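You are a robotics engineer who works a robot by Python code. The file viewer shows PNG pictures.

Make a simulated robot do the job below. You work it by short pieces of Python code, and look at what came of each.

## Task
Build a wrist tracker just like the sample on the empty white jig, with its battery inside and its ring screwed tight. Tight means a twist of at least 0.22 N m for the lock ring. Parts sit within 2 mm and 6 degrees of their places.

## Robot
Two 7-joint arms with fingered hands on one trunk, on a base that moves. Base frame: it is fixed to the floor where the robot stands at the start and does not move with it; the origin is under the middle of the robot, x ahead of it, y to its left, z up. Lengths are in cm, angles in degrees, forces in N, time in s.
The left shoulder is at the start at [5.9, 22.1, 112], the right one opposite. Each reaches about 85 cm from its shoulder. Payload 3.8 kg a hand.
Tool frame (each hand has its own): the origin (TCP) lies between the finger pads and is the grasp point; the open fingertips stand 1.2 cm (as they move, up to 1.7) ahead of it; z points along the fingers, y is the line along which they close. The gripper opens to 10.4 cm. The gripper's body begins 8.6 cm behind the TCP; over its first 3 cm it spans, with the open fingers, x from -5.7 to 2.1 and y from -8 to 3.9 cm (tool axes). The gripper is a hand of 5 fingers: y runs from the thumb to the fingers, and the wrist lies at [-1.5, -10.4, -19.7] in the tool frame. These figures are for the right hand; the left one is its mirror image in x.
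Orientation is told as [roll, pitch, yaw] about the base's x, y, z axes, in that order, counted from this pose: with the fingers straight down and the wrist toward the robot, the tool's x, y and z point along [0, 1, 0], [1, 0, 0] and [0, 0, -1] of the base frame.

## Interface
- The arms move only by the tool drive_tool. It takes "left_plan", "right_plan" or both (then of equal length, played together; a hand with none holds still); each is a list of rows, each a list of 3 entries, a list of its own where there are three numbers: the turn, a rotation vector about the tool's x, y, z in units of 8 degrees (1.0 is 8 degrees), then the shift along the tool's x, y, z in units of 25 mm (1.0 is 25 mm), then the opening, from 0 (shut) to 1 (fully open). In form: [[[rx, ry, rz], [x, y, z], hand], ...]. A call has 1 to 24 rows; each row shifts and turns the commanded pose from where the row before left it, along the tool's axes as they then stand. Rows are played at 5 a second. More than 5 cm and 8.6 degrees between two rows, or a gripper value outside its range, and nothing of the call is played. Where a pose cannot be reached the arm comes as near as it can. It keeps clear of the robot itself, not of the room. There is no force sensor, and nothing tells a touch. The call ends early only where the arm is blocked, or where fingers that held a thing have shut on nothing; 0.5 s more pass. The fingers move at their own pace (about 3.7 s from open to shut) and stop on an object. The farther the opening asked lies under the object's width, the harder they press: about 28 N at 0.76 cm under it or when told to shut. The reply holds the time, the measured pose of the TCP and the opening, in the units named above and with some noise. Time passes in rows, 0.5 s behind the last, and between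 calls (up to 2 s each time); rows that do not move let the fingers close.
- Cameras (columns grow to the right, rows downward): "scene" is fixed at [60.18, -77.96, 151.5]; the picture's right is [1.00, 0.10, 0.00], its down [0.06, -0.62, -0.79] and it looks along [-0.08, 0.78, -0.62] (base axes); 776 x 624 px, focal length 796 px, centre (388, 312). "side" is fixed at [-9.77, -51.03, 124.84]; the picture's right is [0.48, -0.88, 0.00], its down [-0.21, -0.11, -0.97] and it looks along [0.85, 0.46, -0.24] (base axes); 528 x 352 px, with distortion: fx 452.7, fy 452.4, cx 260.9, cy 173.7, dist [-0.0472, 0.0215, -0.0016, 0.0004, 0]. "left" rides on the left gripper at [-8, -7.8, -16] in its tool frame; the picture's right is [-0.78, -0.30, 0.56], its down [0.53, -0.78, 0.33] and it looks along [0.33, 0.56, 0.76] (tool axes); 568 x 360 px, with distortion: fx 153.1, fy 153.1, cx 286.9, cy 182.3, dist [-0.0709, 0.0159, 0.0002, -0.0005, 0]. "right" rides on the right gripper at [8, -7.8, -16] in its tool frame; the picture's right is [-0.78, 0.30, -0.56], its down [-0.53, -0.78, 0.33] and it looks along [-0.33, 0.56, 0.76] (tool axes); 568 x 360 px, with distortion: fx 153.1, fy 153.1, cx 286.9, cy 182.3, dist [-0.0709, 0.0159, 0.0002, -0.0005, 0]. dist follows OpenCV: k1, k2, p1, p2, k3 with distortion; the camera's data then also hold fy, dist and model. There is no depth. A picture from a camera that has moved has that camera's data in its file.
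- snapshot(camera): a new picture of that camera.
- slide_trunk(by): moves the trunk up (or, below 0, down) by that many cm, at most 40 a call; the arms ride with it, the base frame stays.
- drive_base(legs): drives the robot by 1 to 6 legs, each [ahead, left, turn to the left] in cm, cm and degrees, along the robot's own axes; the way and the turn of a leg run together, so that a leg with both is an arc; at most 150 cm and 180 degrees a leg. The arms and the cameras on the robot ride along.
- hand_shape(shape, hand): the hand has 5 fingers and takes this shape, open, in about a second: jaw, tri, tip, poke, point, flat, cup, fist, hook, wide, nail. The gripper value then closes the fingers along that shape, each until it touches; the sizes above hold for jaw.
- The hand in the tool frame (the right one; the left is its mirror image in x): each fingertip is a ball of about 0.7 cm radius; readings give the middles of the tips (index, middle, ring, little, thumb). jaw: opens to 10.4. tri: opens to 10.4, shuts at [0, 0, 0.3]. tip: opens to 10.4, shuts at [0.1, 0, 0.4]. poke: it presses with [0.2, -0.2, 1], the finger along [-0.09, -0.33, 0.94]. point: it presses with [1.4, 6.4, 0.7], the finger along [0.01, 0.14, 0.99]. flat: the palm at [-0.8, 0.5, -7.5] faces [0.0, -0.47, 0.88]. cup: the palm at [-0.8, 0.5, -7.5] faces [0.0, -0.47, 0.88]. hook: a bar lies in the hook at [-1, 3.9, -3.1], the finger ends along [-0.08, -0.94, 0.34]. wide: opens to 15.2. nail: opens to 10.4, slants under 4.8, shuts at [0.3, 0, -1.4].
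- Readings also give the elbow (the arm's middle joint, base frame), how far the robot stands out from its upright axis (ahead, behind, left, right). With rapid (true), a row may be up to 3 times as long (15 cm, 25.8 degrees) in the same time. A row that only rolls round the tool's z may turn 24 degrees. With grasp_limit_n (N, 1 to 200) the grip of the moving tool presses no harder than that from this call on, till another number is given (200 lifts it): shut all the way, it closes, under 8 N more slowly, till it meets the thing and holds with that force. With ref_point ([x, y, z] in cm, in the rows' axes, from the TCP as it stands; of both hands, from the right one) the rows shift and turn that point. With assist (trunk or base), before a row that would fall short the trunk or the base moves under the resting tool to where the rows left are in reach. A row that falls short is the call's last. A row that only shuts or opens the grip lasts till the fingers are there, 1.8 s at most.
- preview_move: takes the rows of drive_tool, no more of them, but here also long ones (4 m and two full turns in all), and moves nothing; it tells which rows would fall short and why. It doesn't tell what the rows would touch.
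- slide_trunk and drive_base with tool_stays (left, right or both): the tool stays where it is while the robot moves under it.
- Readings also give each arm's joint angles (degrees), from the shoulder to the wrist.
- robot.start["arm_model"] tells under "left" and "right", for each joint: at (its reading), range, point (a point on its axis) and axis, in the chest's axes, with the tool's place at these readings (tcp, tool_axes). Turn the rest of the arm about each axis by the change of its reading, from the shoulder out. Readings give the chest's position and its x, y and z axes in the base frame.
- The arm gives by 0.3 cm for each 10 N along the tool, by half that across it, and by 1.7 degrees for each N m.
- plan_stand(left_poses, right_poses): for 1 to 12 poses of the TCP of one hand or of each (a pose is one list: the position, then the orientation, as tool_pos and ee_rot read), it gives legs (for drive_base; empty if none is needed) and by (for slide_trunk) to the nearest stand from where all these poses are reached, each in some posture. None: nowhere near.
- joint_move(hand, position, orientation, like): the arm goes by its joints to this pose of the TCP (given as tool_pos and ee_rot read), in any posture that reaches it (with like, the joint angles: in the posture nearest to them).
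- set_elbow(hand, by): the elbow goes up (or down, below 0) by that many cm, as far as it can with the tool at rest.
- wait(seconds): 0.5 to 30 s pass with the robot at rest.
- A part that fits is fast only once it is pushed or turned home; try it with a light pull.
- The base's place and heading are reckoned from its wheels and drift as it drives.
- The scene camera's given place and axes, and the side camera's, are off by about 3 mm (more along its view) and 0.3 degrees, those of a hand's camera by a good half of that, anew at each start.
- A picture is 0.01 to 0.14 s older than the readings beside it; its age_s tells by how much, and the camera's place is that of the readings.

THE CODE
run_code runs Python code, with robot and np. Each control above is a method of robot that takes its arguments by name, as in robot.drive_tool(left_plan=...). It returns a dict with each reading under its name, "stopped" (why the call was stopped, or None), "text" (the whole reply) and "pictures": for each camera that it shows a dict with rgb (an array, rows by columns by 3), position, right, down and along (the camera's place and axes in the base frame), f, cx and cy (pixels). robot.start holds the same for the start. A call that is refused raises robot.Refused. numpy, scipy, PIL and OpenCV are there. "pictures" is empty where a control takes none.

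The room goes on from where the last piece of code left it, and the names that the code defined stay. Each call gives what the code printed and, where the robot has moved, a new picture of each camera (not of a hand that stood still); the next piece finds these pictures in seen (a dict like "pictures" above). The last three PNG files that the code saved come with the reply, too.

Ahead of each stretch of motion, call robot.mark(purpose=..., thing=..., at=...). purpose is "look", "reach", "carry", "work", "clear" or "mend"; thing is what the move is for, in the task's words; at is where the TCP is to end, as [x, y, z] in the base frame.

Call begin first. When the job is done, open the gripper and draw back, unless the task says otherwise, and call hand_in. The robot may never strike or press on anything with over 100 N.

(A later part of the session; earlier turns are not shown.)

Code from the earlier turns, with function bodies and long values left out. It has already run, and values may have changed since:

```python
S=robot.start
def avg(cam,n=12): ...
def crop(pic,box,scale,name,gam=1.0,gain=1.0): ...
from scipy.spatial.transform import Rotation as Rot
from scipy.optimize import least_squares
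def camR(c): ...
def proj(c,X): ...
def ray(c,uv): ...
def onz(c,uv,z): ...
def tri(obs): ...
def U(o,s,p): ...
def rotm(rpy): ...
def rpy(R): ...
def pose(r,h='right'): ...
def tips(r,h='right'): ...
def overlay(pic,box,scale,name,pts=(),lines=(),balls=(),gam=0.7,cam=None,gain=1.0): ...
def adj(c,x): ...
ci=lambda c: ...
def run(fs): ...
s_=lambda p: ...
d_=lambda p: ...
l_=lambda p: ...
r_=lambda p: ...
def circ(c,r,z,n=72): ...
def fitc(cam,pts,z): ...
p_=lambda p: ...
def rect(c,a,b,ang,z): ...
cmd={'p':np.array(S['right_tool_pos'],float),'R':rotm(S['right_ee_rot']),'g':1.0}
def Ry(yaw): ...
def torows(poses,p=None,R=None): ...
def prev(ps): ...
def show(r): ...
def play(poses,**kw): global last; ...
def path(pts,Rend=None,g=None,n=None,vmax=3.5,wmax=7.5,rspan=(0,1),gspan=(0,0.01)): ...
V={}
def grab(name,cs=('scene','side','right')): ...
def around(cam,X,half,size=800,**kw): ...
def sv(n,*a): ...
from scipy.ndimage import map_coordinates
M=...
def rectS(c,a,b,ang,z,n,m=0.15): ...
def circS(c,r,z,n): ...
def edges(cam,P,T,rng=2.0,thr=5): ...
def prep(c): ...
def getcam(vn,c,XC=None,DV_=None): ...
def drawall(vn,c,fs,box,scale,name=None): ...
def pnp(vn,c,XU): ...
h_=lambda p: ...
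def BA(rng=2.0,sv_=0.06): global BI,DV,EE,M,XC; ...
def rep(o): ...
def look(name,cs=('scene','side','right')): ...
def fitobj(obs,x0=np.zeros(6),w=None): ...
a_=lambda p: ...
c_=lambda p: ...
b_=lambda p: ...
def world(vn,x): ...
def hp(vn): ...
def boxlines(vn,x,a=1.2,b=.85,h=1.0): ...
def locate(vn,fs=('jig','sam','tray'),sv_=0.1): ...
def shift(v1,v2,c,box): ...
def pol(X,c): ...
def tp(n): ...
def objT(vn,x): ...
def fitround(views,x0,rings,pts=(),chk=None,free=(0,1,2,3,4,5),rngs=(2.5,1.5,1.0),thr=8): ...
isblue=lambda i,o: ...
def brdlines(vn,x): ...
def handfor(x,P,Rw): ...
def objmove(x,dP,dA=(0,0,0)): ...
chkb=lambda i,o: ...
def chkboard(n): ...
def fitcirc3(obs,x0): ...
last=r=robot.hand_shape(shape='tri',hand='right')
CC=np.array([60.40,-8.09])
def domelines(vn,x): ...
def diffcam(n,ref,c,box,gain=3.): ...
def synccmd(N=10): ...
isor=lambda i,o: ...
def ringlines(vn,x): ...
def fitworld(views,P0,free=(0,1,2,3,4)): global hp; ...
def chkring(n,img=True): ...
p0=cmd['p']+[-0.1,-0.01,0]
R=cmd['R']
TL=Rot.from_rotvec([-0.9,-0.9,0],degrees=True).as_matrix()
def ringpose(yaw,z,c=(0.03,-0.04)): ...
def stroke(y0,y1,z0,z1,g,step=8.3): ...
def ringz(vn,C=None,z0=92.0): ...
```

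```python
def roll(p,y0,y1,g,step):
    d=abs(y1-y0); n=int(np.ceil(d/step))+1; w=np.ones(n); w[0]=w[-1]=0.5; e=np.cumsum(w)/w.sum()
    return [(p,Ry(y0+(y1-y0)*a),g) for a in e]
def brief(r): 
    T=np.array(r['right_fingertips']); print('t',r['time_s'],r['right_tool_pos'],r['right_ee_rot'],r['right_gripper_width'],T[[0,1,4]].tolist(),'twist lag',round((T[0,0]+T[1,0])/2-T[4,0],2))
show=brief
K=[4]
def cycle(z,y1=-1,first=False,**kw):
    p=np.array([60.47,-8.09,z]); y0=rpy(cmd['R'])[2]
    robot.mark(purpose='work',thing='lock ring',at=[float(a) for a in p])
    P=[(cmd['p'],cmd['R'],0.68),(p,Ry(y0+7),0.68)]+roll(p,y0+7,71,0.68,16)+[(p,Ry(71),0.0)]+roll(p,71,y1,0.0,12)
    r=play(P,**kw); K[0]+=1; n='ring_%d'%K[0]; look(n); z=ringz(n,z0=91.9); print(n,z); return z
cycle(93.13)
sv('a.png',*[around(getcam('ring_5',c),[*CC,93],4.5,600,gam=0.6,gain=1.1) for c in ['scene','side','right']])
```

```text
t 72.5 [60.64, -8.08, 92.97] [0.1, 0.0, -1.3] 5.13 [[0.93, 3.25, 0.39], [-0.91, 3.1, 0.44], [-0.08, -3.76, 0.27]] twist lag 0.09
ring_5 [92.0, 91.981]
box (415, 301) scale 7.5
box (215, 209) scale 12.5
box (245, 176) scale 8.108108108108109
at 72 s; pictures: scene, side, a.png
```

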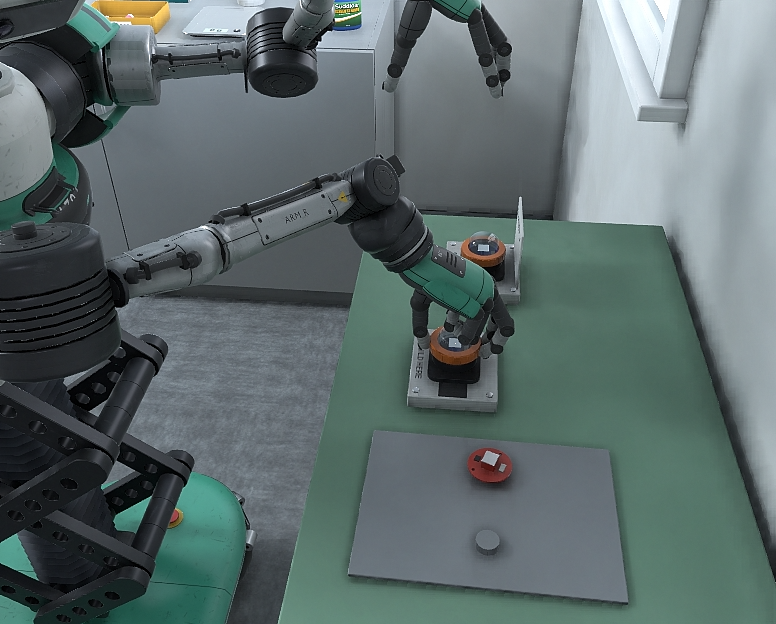

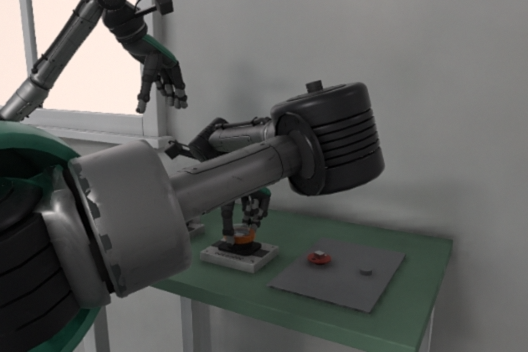

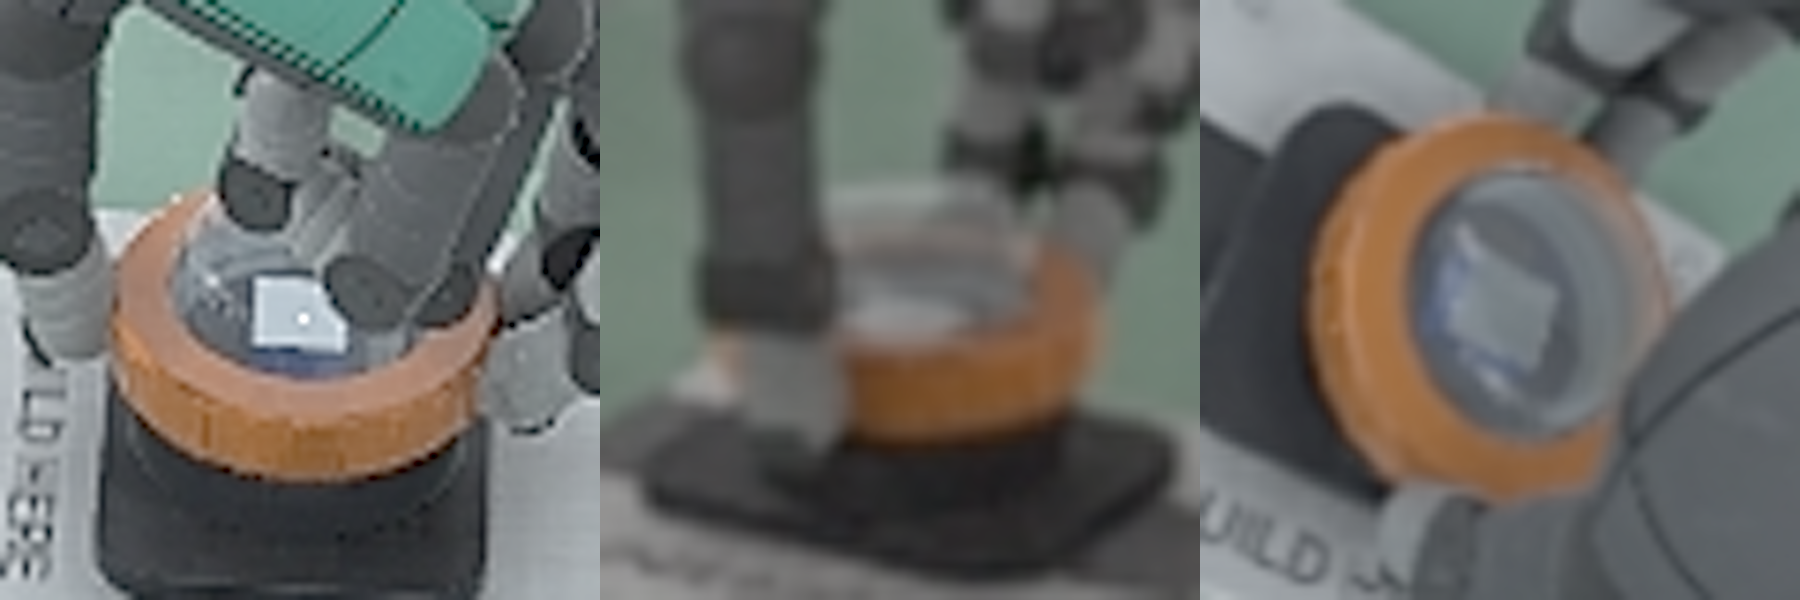

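```python
def cycle(z,y1=-1,dz=0.1,**kw):
    p=np.array([60.44,-8.09,z]); y0=rpy(cmd['R'])[2]; q=p-[0,0,dz]
    robot.mark(purpose='work',thing='lock ring',at=[float(a) for a in q])
    P=[(cmd['p'],cmd['R'],0.68),(p,Ry(y0+7),0.68)]+roll(p,y0+7,71,0.68,16)+[(p,Ry(71),0.0),(q,Ry(65),0.0)]+roll(q,65,y1,0.0,12)
    r=play(P,**kw); K[0]+=1; n='ring_%d'%K[0]; look(n); z=ringz(n,z0=91.9); print(n,z); return z
cycle(93.15); cycle(93.1)
sv('a.png',*[around(getcam('ring_7',c),[*CC,93],4.5,600,gam=0.6,gain=1.1) for c in ['scene','side','right']])
```

```text
t 78.5 [60.67, -8.1, 92.99] [0.0, -0.1, -1.3] 5.21 [[0.93, 3.25, 0.39], [-0.9, 3.18, 0.42], [-0.14, -3.56, 0.3]] twist lag 0.16
ring_6 [91.984, 91.965]
t 84.6 [60.64, -8.1, 92.96] [0.0, -0.4, -1.0] 5.18 [[0.8, 3.19, 0.49], [-0.97, 3.27, 0.4], [-0.06, -3.62, 0.32]] twist lag -0.02
ring_7 [91.953, 91.943]
box (415, 301) scale 7.5
box (215, 209) scale 12.5
box (248, 176) scale 8.108108108108109
at 85 s; pictures: scene, side, a.png
```

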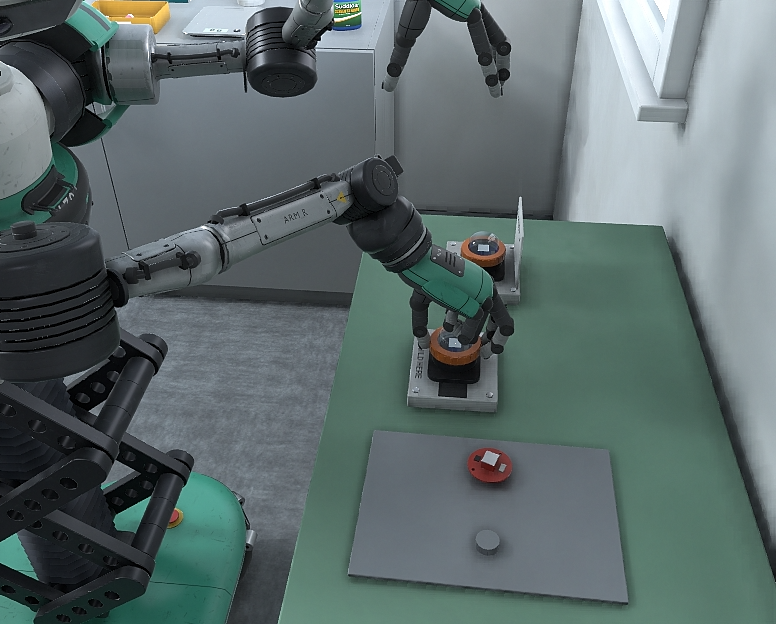

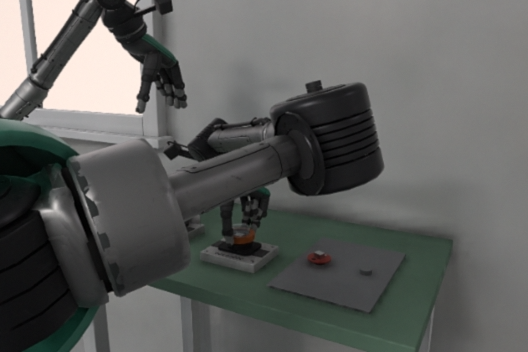

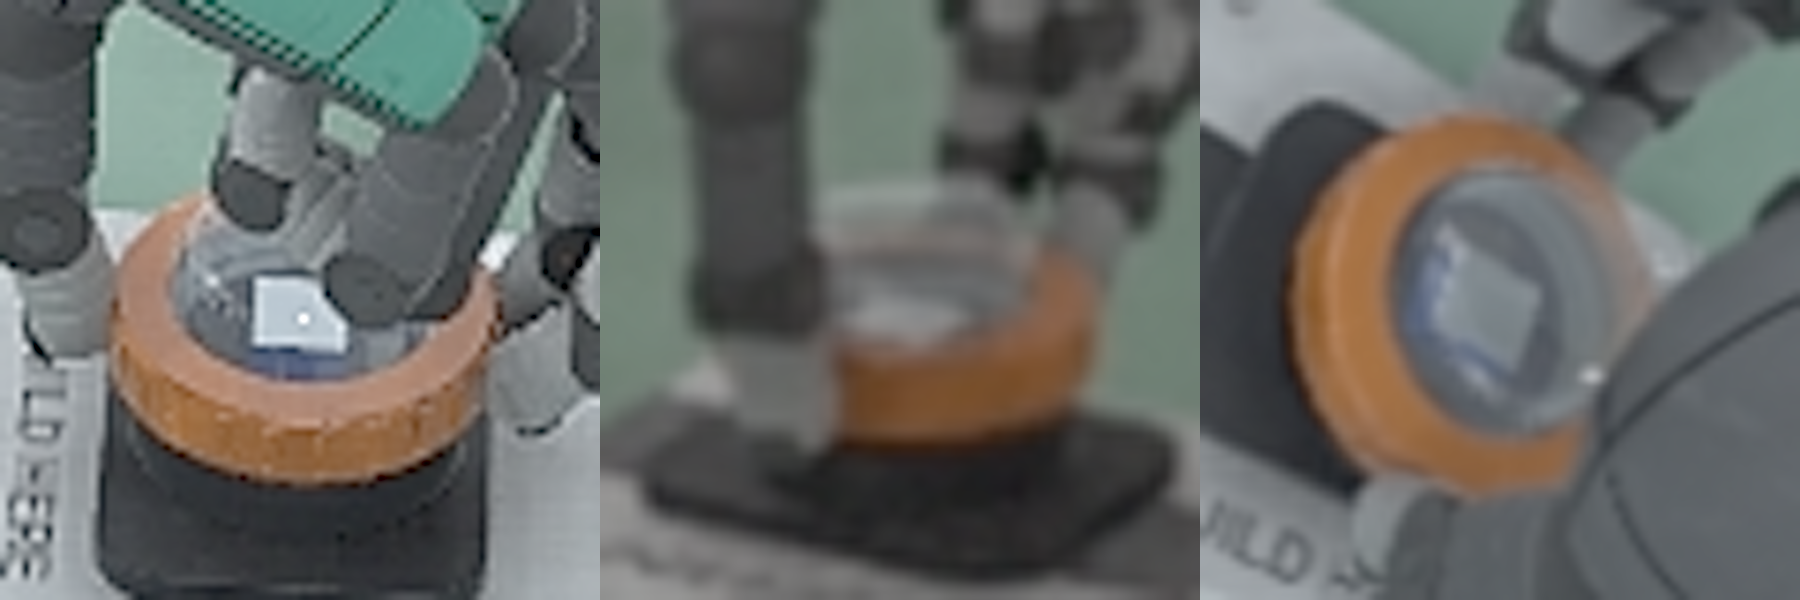

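```python
p=np.array([60.44,-8.09,93.1]); q=p-[0,0,0.15]; y0=-1
robot.mark(purpose='work',thing='lock ring',at=[float(a) for a in q])
r=play([(cmd['p'],cmd['R'],0.68),(p,Ry(y0+7),0.68)]+roll(p,y0+7,71,0.68,16))
look('ring_7b'); locate('ring_7b'); print(ringz('ring_7b',z0=91.9))
r=play([(p,Ry(71),0.0)])
look('ring_7c'); locate('ring_7c'); print(ringz('ring_7c',z0=91.9))
r=play([(q,Ry(65),0.0)]+roll(q,65,-1,0.0,12)); K[0]=8
look('ring_8'); locate('ring_8'); print(ringz('ring_8',z0=91.9))
sv('a.png',*[around(getcam(k,'scene'),[*CC,93],4.5,450,gam=0.7,gain=1.1) for k in ['ring_7','ring_7b','ring_7c','ring_8']])
sv('b.png',*[around(getcam(k,'right'),[*CC,93],5.5,450,gam=0.7,gain=1.3) for k in ['ring_7','ring_7b','ring_7c','ring_8']])
```

```text
t 87.4 [60.65, -8.13, 93.09] [0.2, 0.2, 71.1] 6.97 [[0.94, 4.15, 0.42], [-0.87, 4.27, 0.36], [0.01, -4.38, 0.3]] twist lag 0.02
hand [60.38 -8.09 92.97] [ 0.28  0.2  70.89] dv [-0.13 -0.05 -0.06  0.03 -0.05 -0.03] 76
[91.951, 91.945]
t 88.9 [60.66, -8.18, 93.08] [0.1, 0.3, 70.8] 5.34 [[0.92, 3.35, 0.31], [-0.85, 3.25, 0.4], [0.1, -3.53, 0.3]] twist lag -0.06
hand [60.37 -8.12 92.93] [ 0.26  0.31 70.73] dv [ 0.06  0.12  0.01 -0.09  0.02 -0.05] 86
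[91.95, 91.942]
t 91.0 [60.52, -8.15, 92.87] [0.1, 0.0, -1.2] 5.26 [[0.8, 3.33, 0.43], [-0.85, 3.25, 0.4], [0.02, -3.55, 0.32]] twist lag -0.04
hand [60.41 -8.11 92.84] [ 0.32 -0.   -1.23] dv [ 0.09  0.06 -0.08  0.06 -0.03 -0.02] 84
[91.929, 91.929]
box (415, 301) scale 5.625
box (415, 301) scale 5.625
box (415, 301) scale 5.625
box (415, 301) scale 5.625
box (240, 168) scale 5.0
box (238, 167) scale 5.0
box (239, 167) scale 5.0
box (239, 167) scale 5.0
at 91 s; pictures: scene, side, a.png, b.png
```

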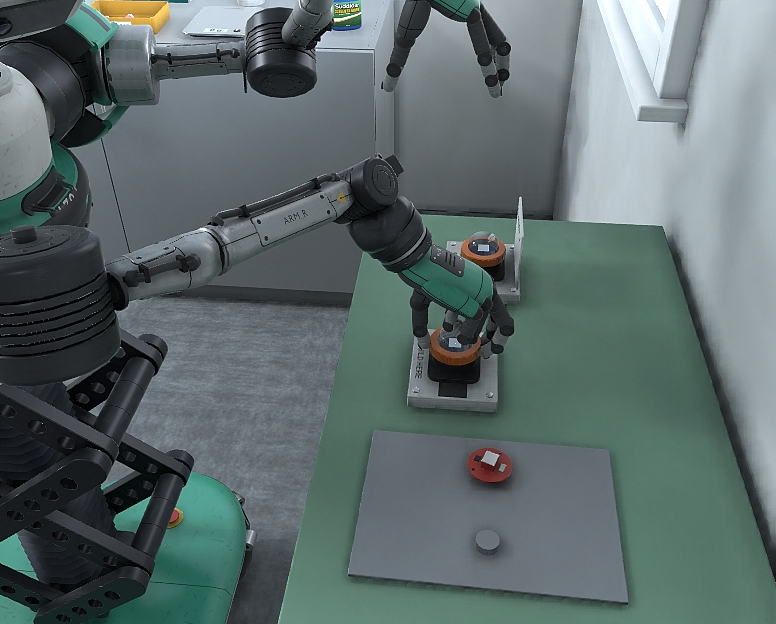

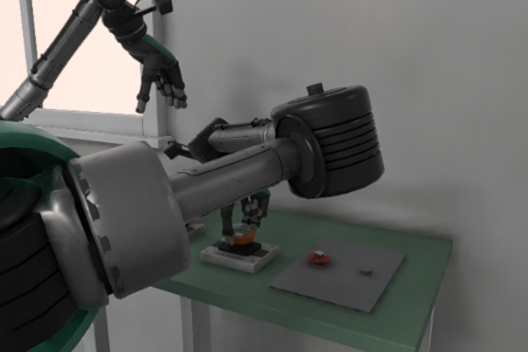

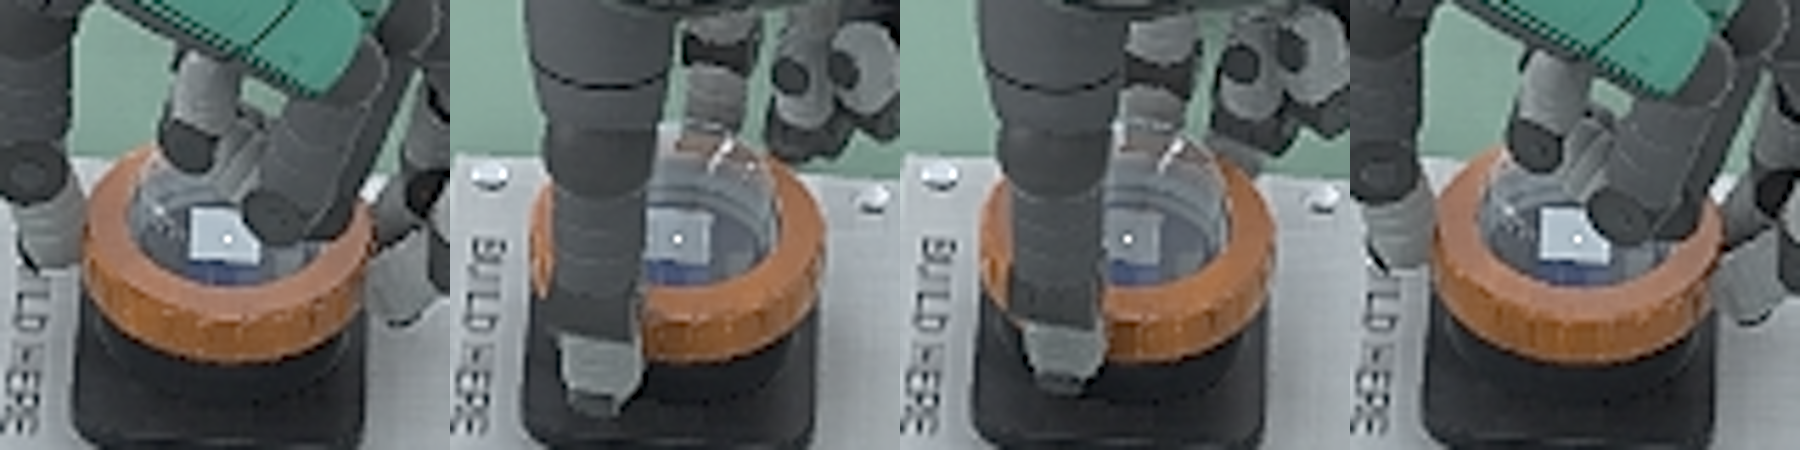

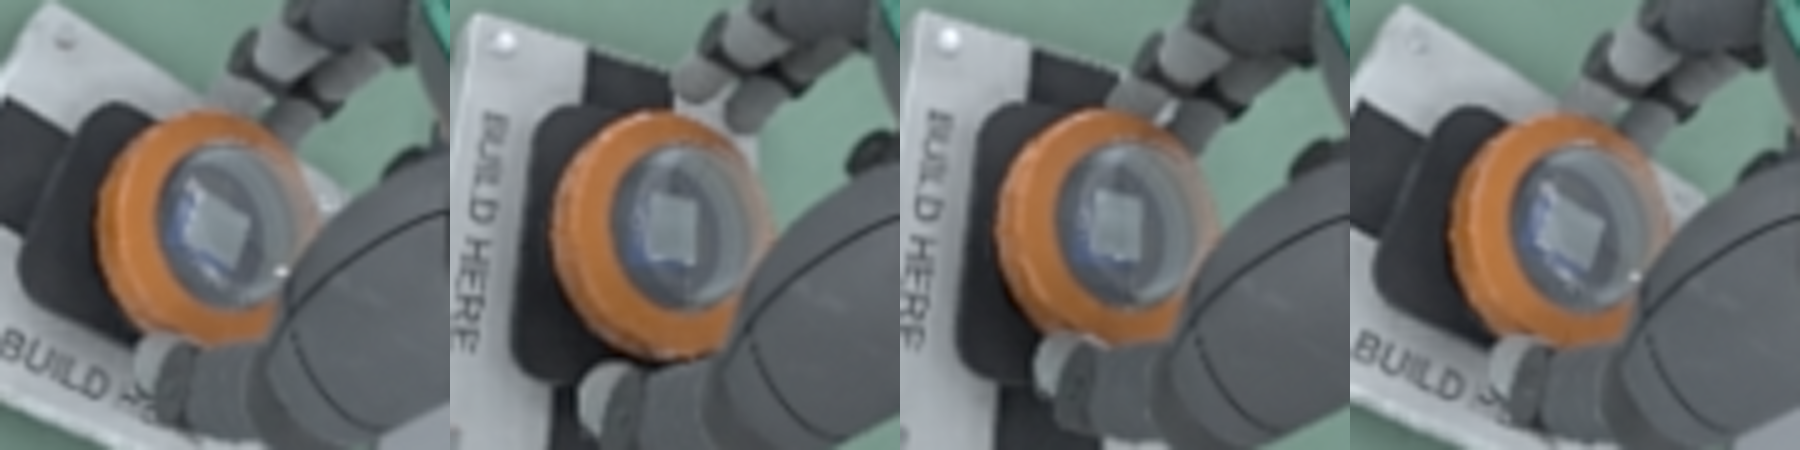

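```python
AM=S['arm_model']['right']; at=np.array(AM['at']); AP=np.array(AM['point']); AX=np.array(AM['axis']); RG=np.array(AM['range'])
CP=np.array(last['chest position']); CA=np.array(last['chest axes']).T
def fk(q,d=(0,0,0)):
    R=np.eye(3);t=np.zeros(3);J=[]
    for i in range(7):
        J.append(CP+d+CA@(R@AP[i]+t)); Ri=Rot.from_rotvec(AX[i]/np.linalg.norm(AX[i])*np.radians(q[i]-at[i])).as_matrix(); t=t+R@(AP[i]-Ri@AP[i]); R=R@Ri
    return CP+d+CA@(R@np.array(AM['tcp'])+t),CA@R@np.array(AM['tool_axes']).T,np.array(J)
q0=np.array(last['right_joint angles']); print(fk(q0)[0],rpy(fk(q0)[1]))
def ik(q,p,R,d):
    q=np.clip(q,RG[:,0]+.01,RG[:,1]-.01)
    def f(x):
        a,A,_=fk(x,d); return np.r_[a-p,Rot.from_matrix(A@R.T).as_rotvec(degrees=True)*0.3,(x-q)*0.002]
    s=least_squares(f,q,bounds=(RG[:,0],RG[:,1])); return s.x,np.linalg.norm(s.fun[:6])
pc=np.array([60.44,-8.09,92.9])
for d in [(0,0,0),(0,12,0),(3,16,0),(4,20,0),(6,18,0),(6,24,0)]:
    q=q0
    for a in np.linspace(0,1,5): q,e=ik(q,pc,Ry(-1),np.array(d)*a)
    out=[]
    for sg in(1,-1):
        x=q;y=0
        while abs(y)<170:
            x2,e=ik(x,pc,Ry(y+5*sg),np.array(d))
            if e>0.05: break
            x=x2;y+=5*sg
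        out.append((y,x.round()))
    print(d,q.round(),out)
```

```text
[60.5  -8.04 92.94] [ 0.02 -0.02 -1.17]
(0, 0, 0) [-65. 146.  73.  96.  66. -65.  72.] [(70, array([-66., 146.,  69.,  76., 129., -51., -42.])), (0, array([-65., 146.,  73.,  96.,  66., -65.,  72.]))]
(0, 12, 0) [-64. 128.  71. 101.  67. -59.  59.] [(95, array([-66., 145.,  62.,  56., 148., -76., -87.])), (-55, array([-65., 146.,  71.,  89.,  68., -92., 110.]))]
(3, 16, 0) [-62. 119.  70. 108.  67. -59.  56.] [(115, array([ -66.,  145.,   60.,   52.,  149.,  -91., -106.])), (-85, array([ -66.,  146.,   71.,   85.,   76., -106.,  131.]))]
(4, 20, 0) [-61. 112.  69. 109.  68. -58.  50.] [(125, array([ -66.,  146.,   56.,   46.,  149.,  -99., -119.])), (-110, array([ -66.,  147.,   69.,   75.,   85., -112.,  146.]))]
(6, 18, 0) [-61. 111.  69. 115.  66. -60.  55.] [(140, array([ -66.,  146.,   60.,   52.,  142., -103., -126.])), (-110, array([ -66.,  146.,   70.,   81.,   87., -114.,  151.]))]
(6, 24, 0) [-60. 104.  69. 112.  69. -58.  44.] [(145, array([ -66.,  146.,   54.,   43.,  142., -110., -139.])), (-140, array([ -64.,  147.,   62.,   64.,  101., -115.,  165.]))]
at 91 s; pictures: none, as the robot has not moved
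```

```python
robot.mark(purpose='work',thing='lock ring',at=[60.44,-8.09,92.95])
r=play([(cmd['p'],cmd['R'],0.8)])
last=r=robot.drive_base(legs=[[4,20,0]],tool_stays='right'); print(r['text'])
n='base_1'; look(n); locate(n); print(ringz(n,z0=91.9))
p,R,e=synccmd(); print('cmd',p,rpy(R),e)
drawall(n,'right',['jig','sam','tray'],(0,40,400,340),3,'a.png');
```

```text
t 92.7 [60.48, -8.02, 92.75] [0.0, 0.1, -1.1] 8.28 [[0.97, 4.84, 0.38], [-0.81, 4.89, 0.39], [0.02, -5.02, 0.24]] twist lag 0.06
time_s: 97.4
left_tool_pos: [61.48, 26.76, 117.04]
left_ee_rot: [0.0, 0.1, -0.1]
left_gripper_width: 10.35
left_shape: jaw
left_fingertips: [[-0.67, 5.85, 0.33], [1.09, 5.93, 0.35], [2.83, 5.94, 0.02], [4.28, 5.65, -1.99], [0.04, -5.9, 0.17]]
left_joint angles: [96.5, 13.8, -39.7, 84.5, 42.1, -115.2, 41.1]
left_elbow: [38.72, 47.2, 112.78]
right_tool_pos: [60.43, -8.46, 92.78]
right_ee_rot: [0.1, 0.1, -1.2]
right_gripper_width: 8.28
right_shape: tri
right_fingertips: [[0.97, 4.84, 0.38], [-0.81, 4.89, 0.39], [-2.5, -0.7, -5.49], [-3.75, -0.82, -6.17], [0.02, -5.02, 0.24]]
right_joint angles: [-59.4, 112.6, 66.9, 109.3, 68.3, -57.5, 50.7]
right_elbow: [22.8, -28.23, 115.82]
trunk travel left (down, up): [-20.1, 25.6]
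robot x, y, heading: [4.01, 19.85, -0.2]
stands out: [65.1, 35.8, 34.7, 55.4]
chest position: [5.95, 19.63, 112.73]
chest axes: [[0.9853, -0.0015, -0.1709], [0.0016, 1.0, 0.0007], [0.1709, -0.0009, 0.9853]]
hand [60.41 -8.26 92.69] [ 0.17 -0.01 -1.13] dv [-0.02  0.01 -0.01  0.1  -0.08 -0.08] 87
[91.926, 91.924]
cmd [60.43 -8.36 92.84] [-0.06  0.07 -1.19] 0.043969234243190825
at 97 s; pictures: scene, right, left, side, a.png
```

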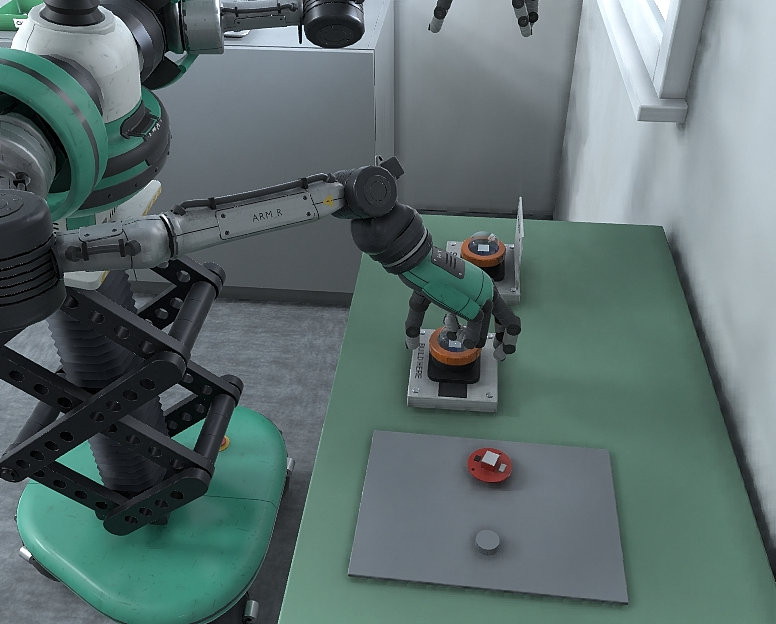

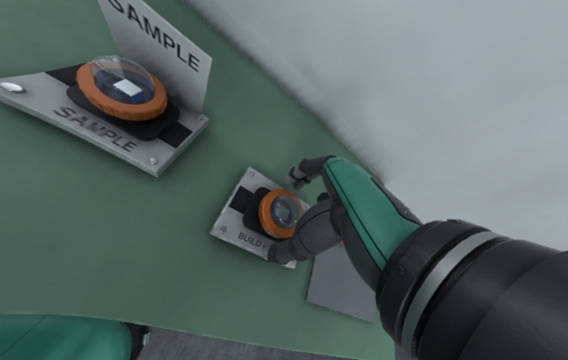

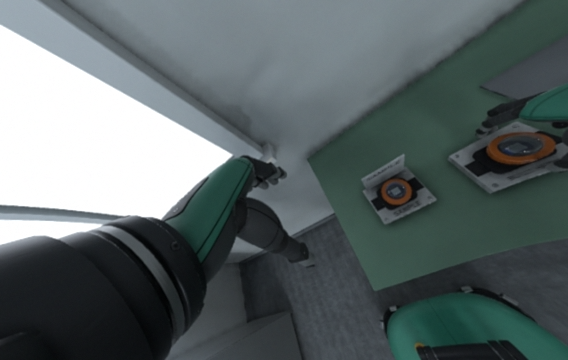

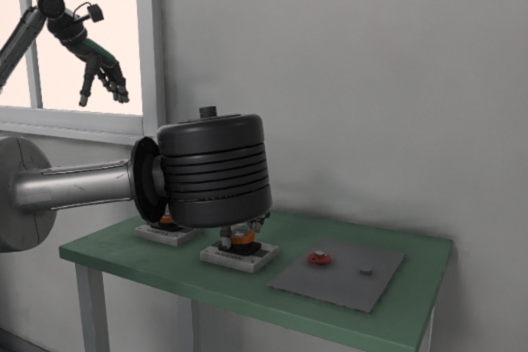

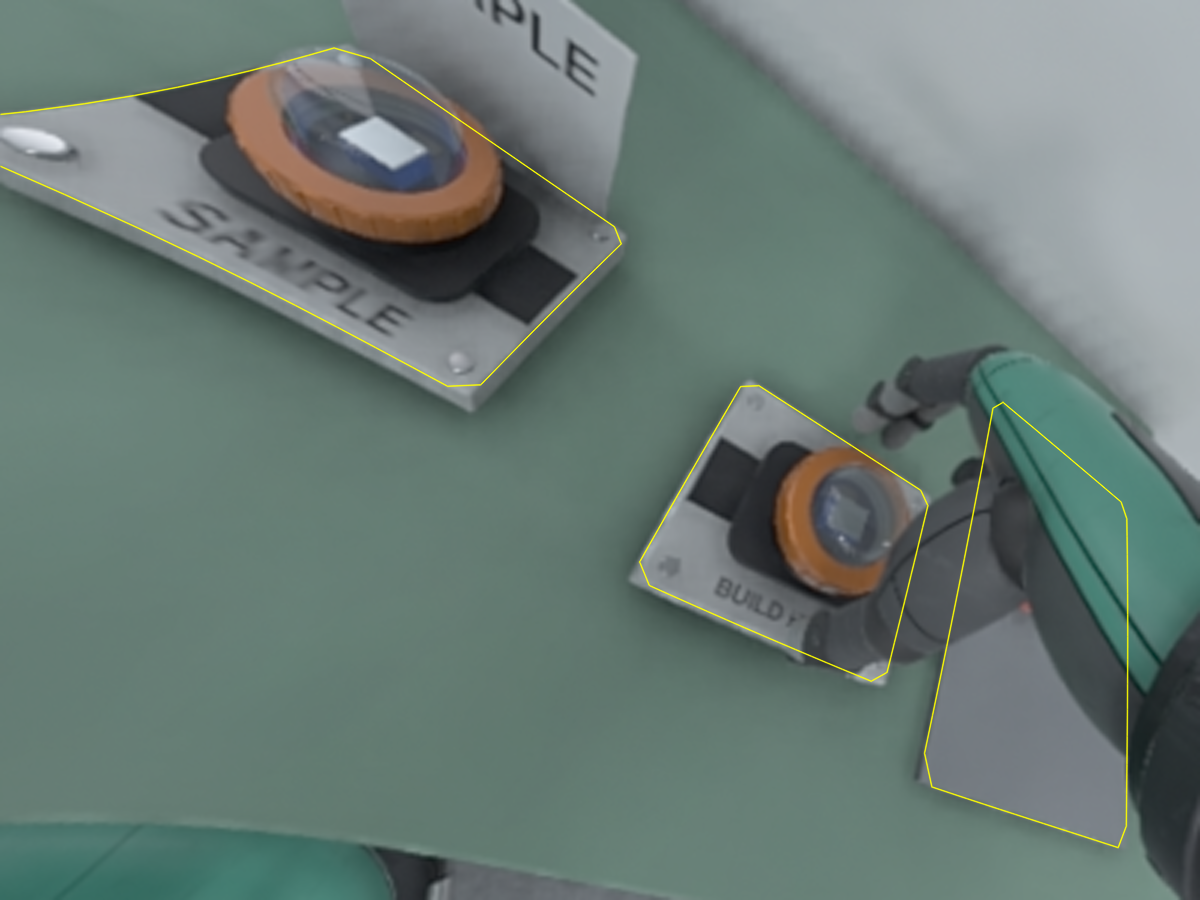

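```python
cmd['p'],cmd['R']=p,R
PC=np.array([60.44,-8.19]); p=np.array([*PC,93.1])
P=[(p,Ry(6),0.68)]+roll(p,6,115,0.68,17)
print(robot.preview_move(right_plan=torows(P+[(p,Ry(y),0.68) for y in (80,40,0,-40,-70,-85,-95,-105)]))['text'].split('\n')[0],len(P))
r=play(P)
look('w1'); locate('w1')
sv('a.png',*[around(getcam('w1',c),[*CC,93],6,600,gam=0.6,gain=1.1) for c in ['scene','side','right']])
```

```text
every row is in reach 9
t 99.7 [60.37, -8.07, 93.2] [-0.2, -0.1, 115.0] 7.25 [[0.89, 4.16, 0.36], [-0.81, 4.31, 0.41], [-0.03, -4.39, 0.35]] twist lag 0.07
hand [60.42 -8.15 93.1 ] [ -0.14  -0.14 114.97] dv [ 0.19  0.02  0.08  0.07  0.07 -0.12] 75
box (402, 288) scale 5.660377358490566
box (207, 201) scale 9.375
box (234, 163) scale 6.122448979591836
at 100 s; pictures: scene, right, side, a.png
```

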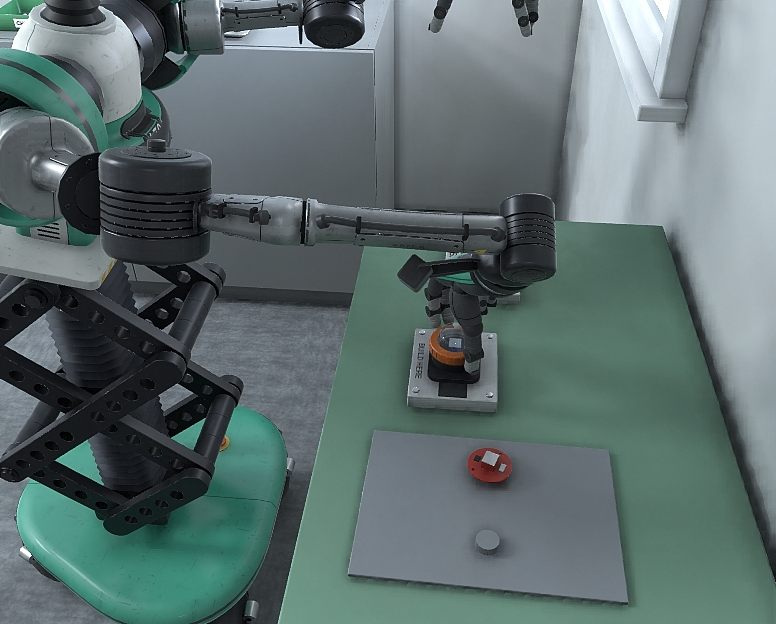

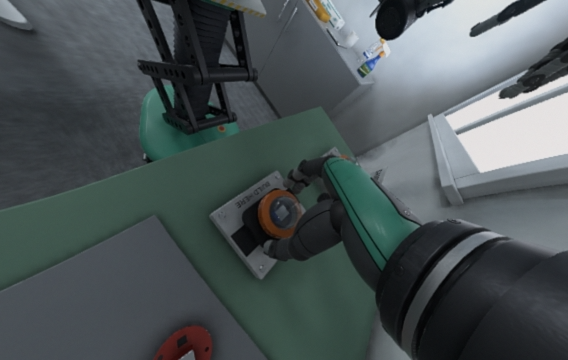

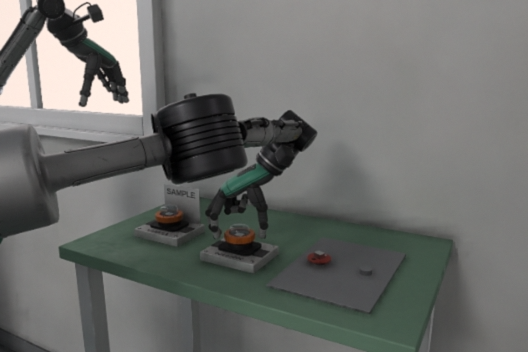

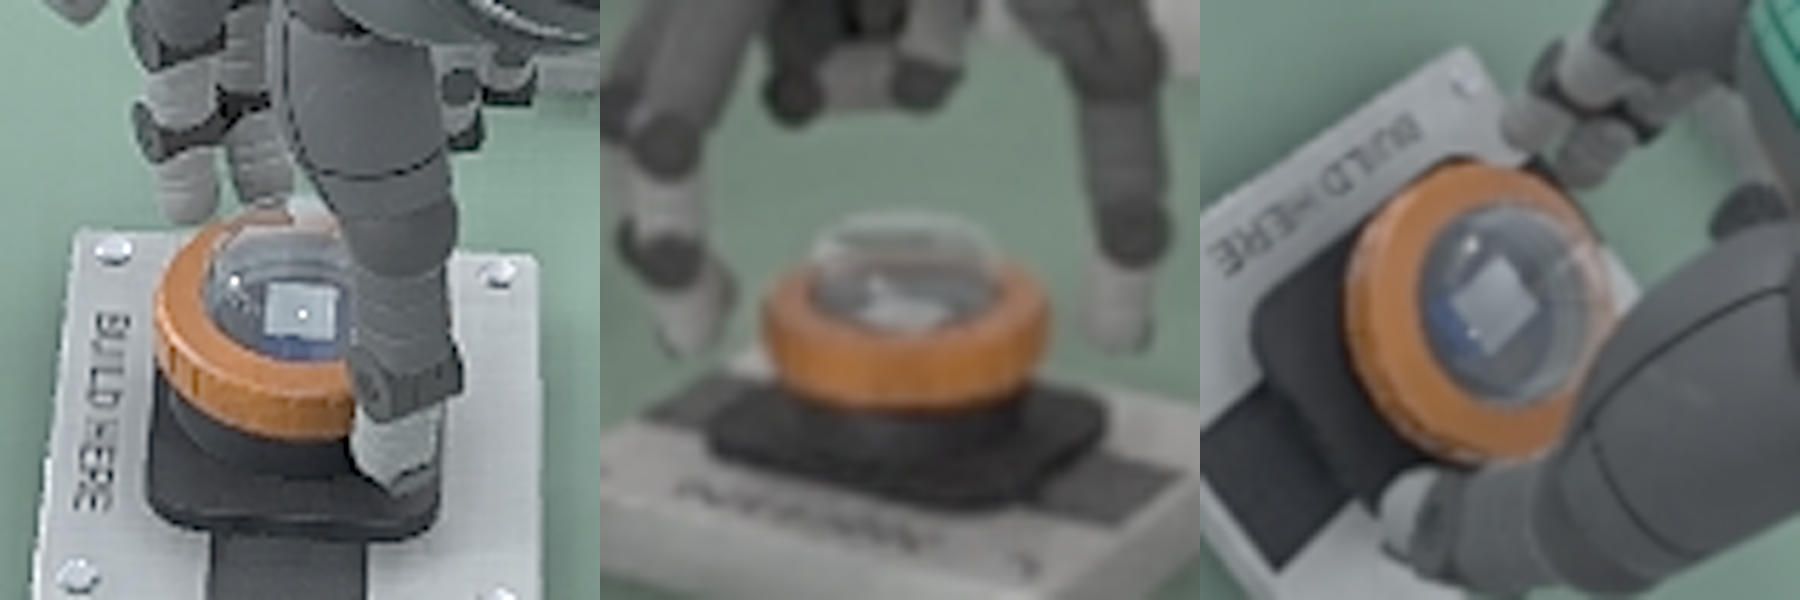

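```python
PC=np.array([60.44,-8.16]); p=np.array([*PC,93.0]); q=p-[0,0,0.08]
robot.mark(purpose='work',thing='lock ring',at=[float(a) for a in q])
r=play([(p,Ry(115),0.68),(p,Ry(115),0.0),(q,Ry(109),0.0)]+roll(q,109,-95,0.0,13))
look('w2'); locate('w2'); print(ringz('w2',z0=91.85))
sv('a.png',*[around(getcam('w2',c),[*CC,93],6,600,gam=0.6,gain=1.1) for c in ['scene','side','right']])
```

```text
t 105.2 [60.45, -8.35, 92.86] [0.2, -0.1, -95.0] 5.21 [[0.81, 3.18, 0.41], [-0.87, 3.18, 0.43], [0.05, -3.63, 0.3]] twist lag -0.08
hand [60.6  -8.21 92.73] [  0.42  -0.15 -94.99] dv [-0.24  0.06 -0.11  0.01 -0.1  -0.  ] 86
[91.278, 91.824]
box (402, 288) scale 5.660377358490566
box (207, 201) scale 9.375
box (235, 163) scale 6.0
at 105 s; pictures: scene, right, side, a.png
```

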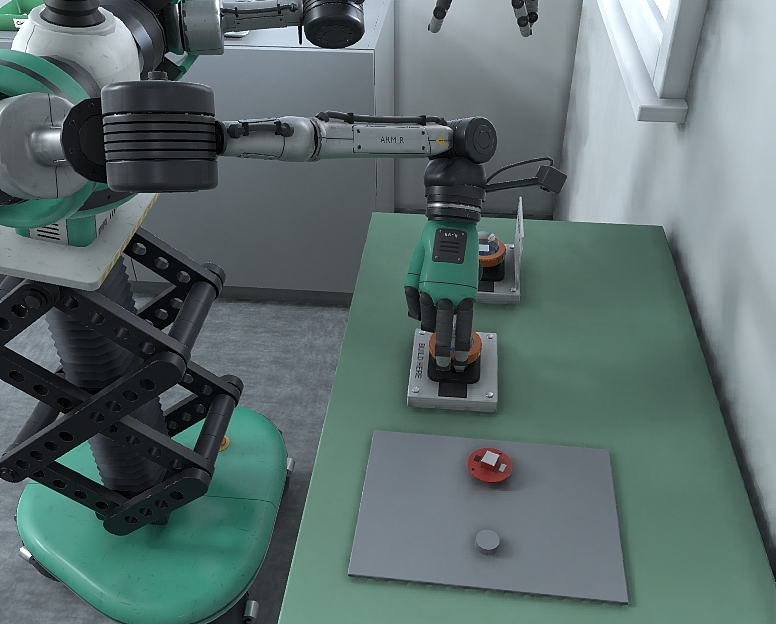

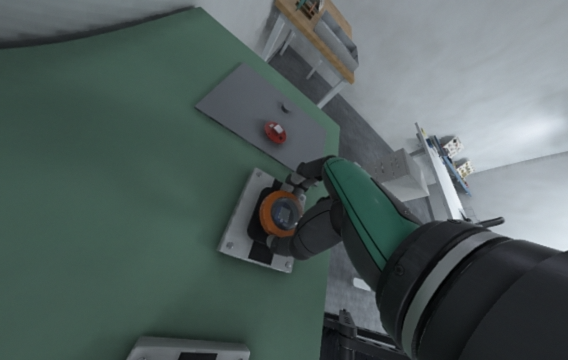

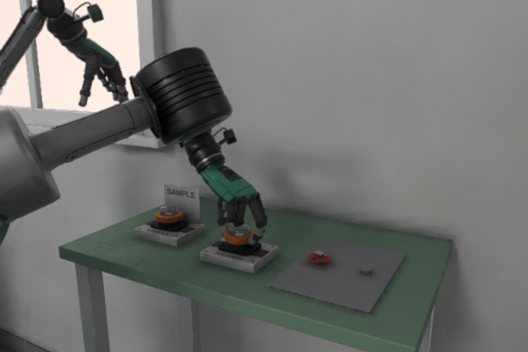

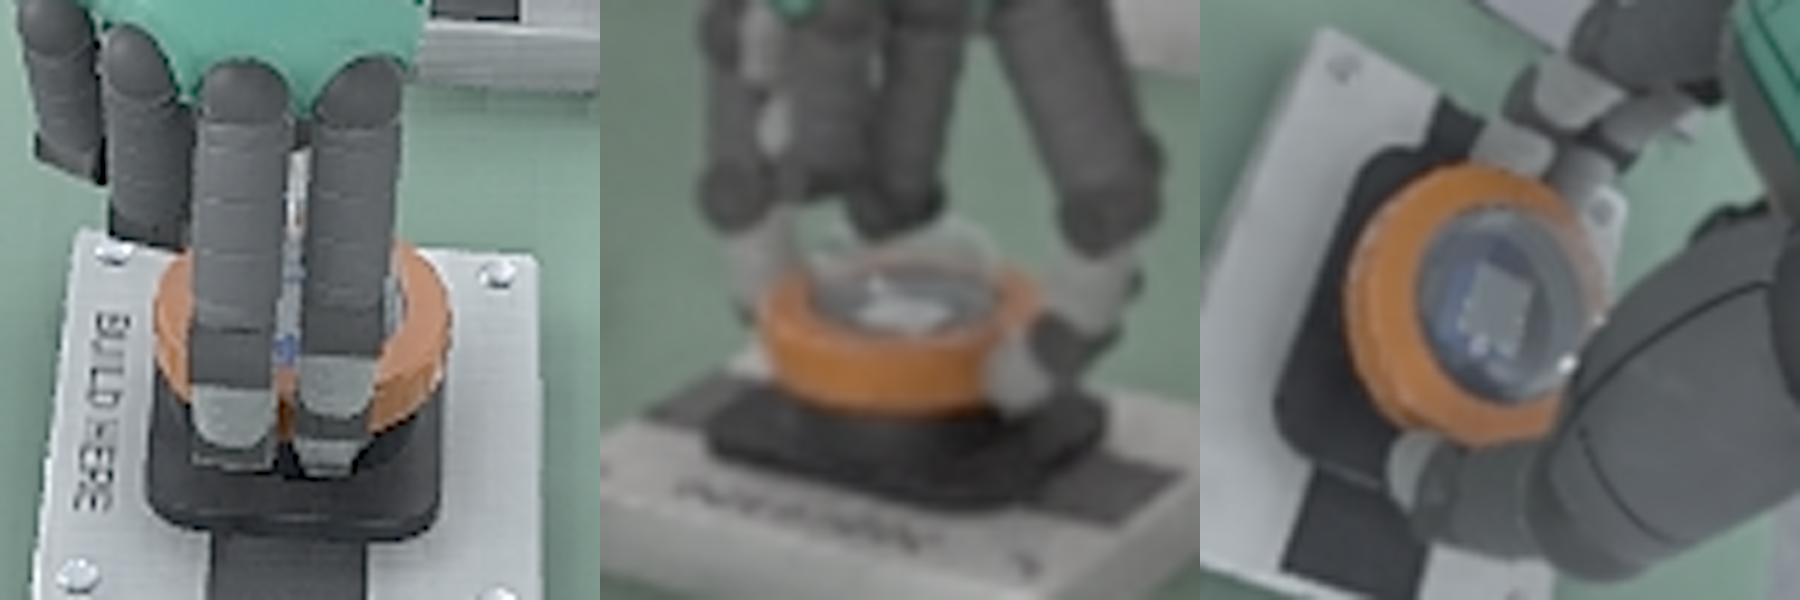

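```python
def back(z,y1=115):
    p=np.array([*PC,z]); y0=rpy(cmd['R'])[2]
    robot.mark(purpose='work',thing='lock ring',at=[float(a) for a in p])
    return play([(cmd['p'],cmd['R'],0.68),(p,Ry(y0+7),0.68)]+roll(p,y0+7,y1,0.68,18)+[(p,Ry(y1),0.0)])
def turn(y1,dz=0.08,step=13,**kw):
    q=cmd['p']-[0,0,dz]; y0=rpy(cmd['R'])[2]
    robot.mark(purpose='work',thing='lock ring',at=[float(a) for a in q])
    return play([(q,Ry(y0-min(5,step/2)),0.0)]+roll(q,y0-min(5,step/2),y1,0.0,step),**kw)
PC=np.array([60.40,-8.14])
back(92.9); look('w3'); locate('w3'); print(ringz('w3',z0=91.8))
turn(-95); look('w4'); locate('w4'); print(ringz('w4',z0=91.8))
sv('a.png',*[around(getcam('w4',c),[*CC,93],6,600,gam=0.6,gain=1.1) for c in ['scene','side','right']])
```

```text
t 111.1 [60.53, -8.02, 92.9] [0.1, 0.0, 115.2] 5.18 [[0.81, 3.18, 0.41], [-0.87, 3.18, 0.43], [0.05, -3.63, 0.3]] twist lag -0.08
hand [60.51 -8.05 92.8 ] [  0.13  -0.04 115.23] dv [ 0.15  0.06  0.04 -0.01  0.07 -0.01] 75
[91.84, 91.825]
t 115.2 [60.15, -8.36, 92.79] [0.1, 0.3, -95.0] 5.21 [[0.75, 3.38, 0.47], [-0.87, 3.18, 0.43], [-0.02, -3.46, 0.24]] twist lag -0.04
hand [60.38 -8.11 92.66] [  0.32   0.26 -94.92] dv [-0.16  0.08 -0.05  0.07 -0.04  0.  ] 86
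[91.235, 91.734]
box (402, 288) scale 5.660377358490566
box (207, 201) scale 9.375
box (234, 162) scale 6.0
at 115 s; pictures: scene, side, a.png
```

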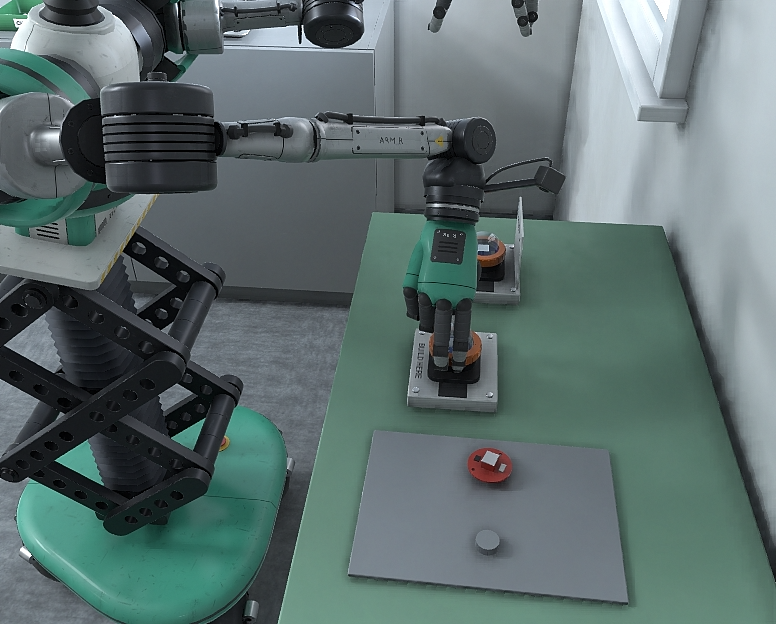

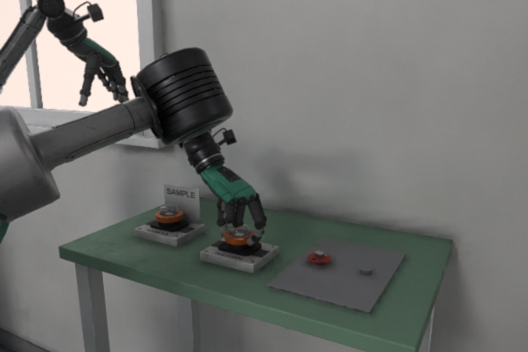

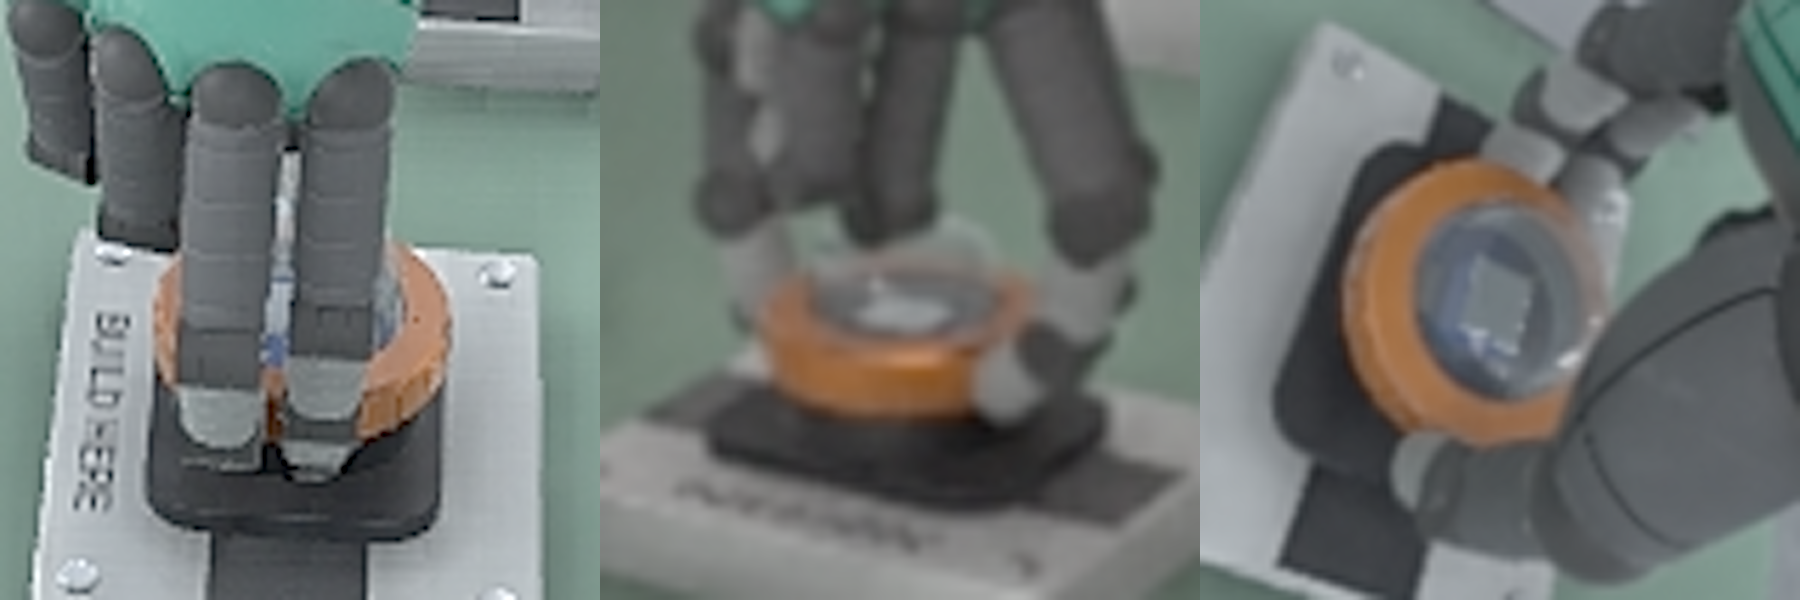

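```python
PC=np.array([60.40,-8.17])
back(92.8); look('w5'); locate('w5'); print(ringz('w5',z0=91.7))
def lag(r): T=np.array(r['right_fingertips']); return (T[0,0]+T[1,0])/2-T[4,0]
r=turn(5); look('w6'); locate('w6'); print(ringz('w6',z0=91.7))
if lag(r)<0.25 and abs(r['right_ee_rot'][2]-5)<0.5:
    r=turn(-95,dz=0.04); look('w7'); locate('w7'); print(ringz('w7',z0=91.7))
k='w7' if 'w7' in V else 'w6'
sv('a.png',*[around(getcam(k,c),[*CC,93],6,600,gam=0.6,gain=1.1) for c in ['scene','side','right']])
```

```text
t 121.1 [60.38, -8.17, 92.83] [-0.1, -0.2, 115.3] 5.21 [[0.93, 3.31, 0.44], [-0.87, 3.18, 0.43], [-0.01, -3.66, 0.2]] twist lag 0.04
hand [60.44 -8.12 92.72] [  0.09  -0.2  115.23] dv [-0.04  0.13  0.08 -0.04 -0.01  0.01] 77
[91.737, 91.728]
t 123.7 [60.44, -8.23, 92.78] [0.4, -0.1, 5.3] 5.1 [[0.93, 3.31, 0.44], [-0.87, 3.18, 0.43], [-0.01, -3.66, 0.2]] twist lag 0.04
hand [60.43 -8.1  92.59] [ 0.61 -0.27  5.3 ] dv [-0.08 -0.09 -0.02  0.11 -0.05 -0.13] 84
[91.7, 91.697]
t 126.1 [60.27, -8.31, 92.53] [0.0, -0.2, -94.9] 5.15 [[0.93, 3.31, 0.44], [-0.87, 3.18, 0.43], [-0.01, -3.66, 0.2]] twist lag 0.04
hand [60.5  -8.15 92.52] [  0.26  -0.18 -94.92] dv [-0.13  0.11 -0.1   0.   -0.08 -0.  ] 86
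[91.785, 91.619]
box (402, 288) scale 5.660377358490566
box (207, 201) scale 9.375
box (236, 162) scale 6.0
at 126 s; pictures: scene, side, a.png
```

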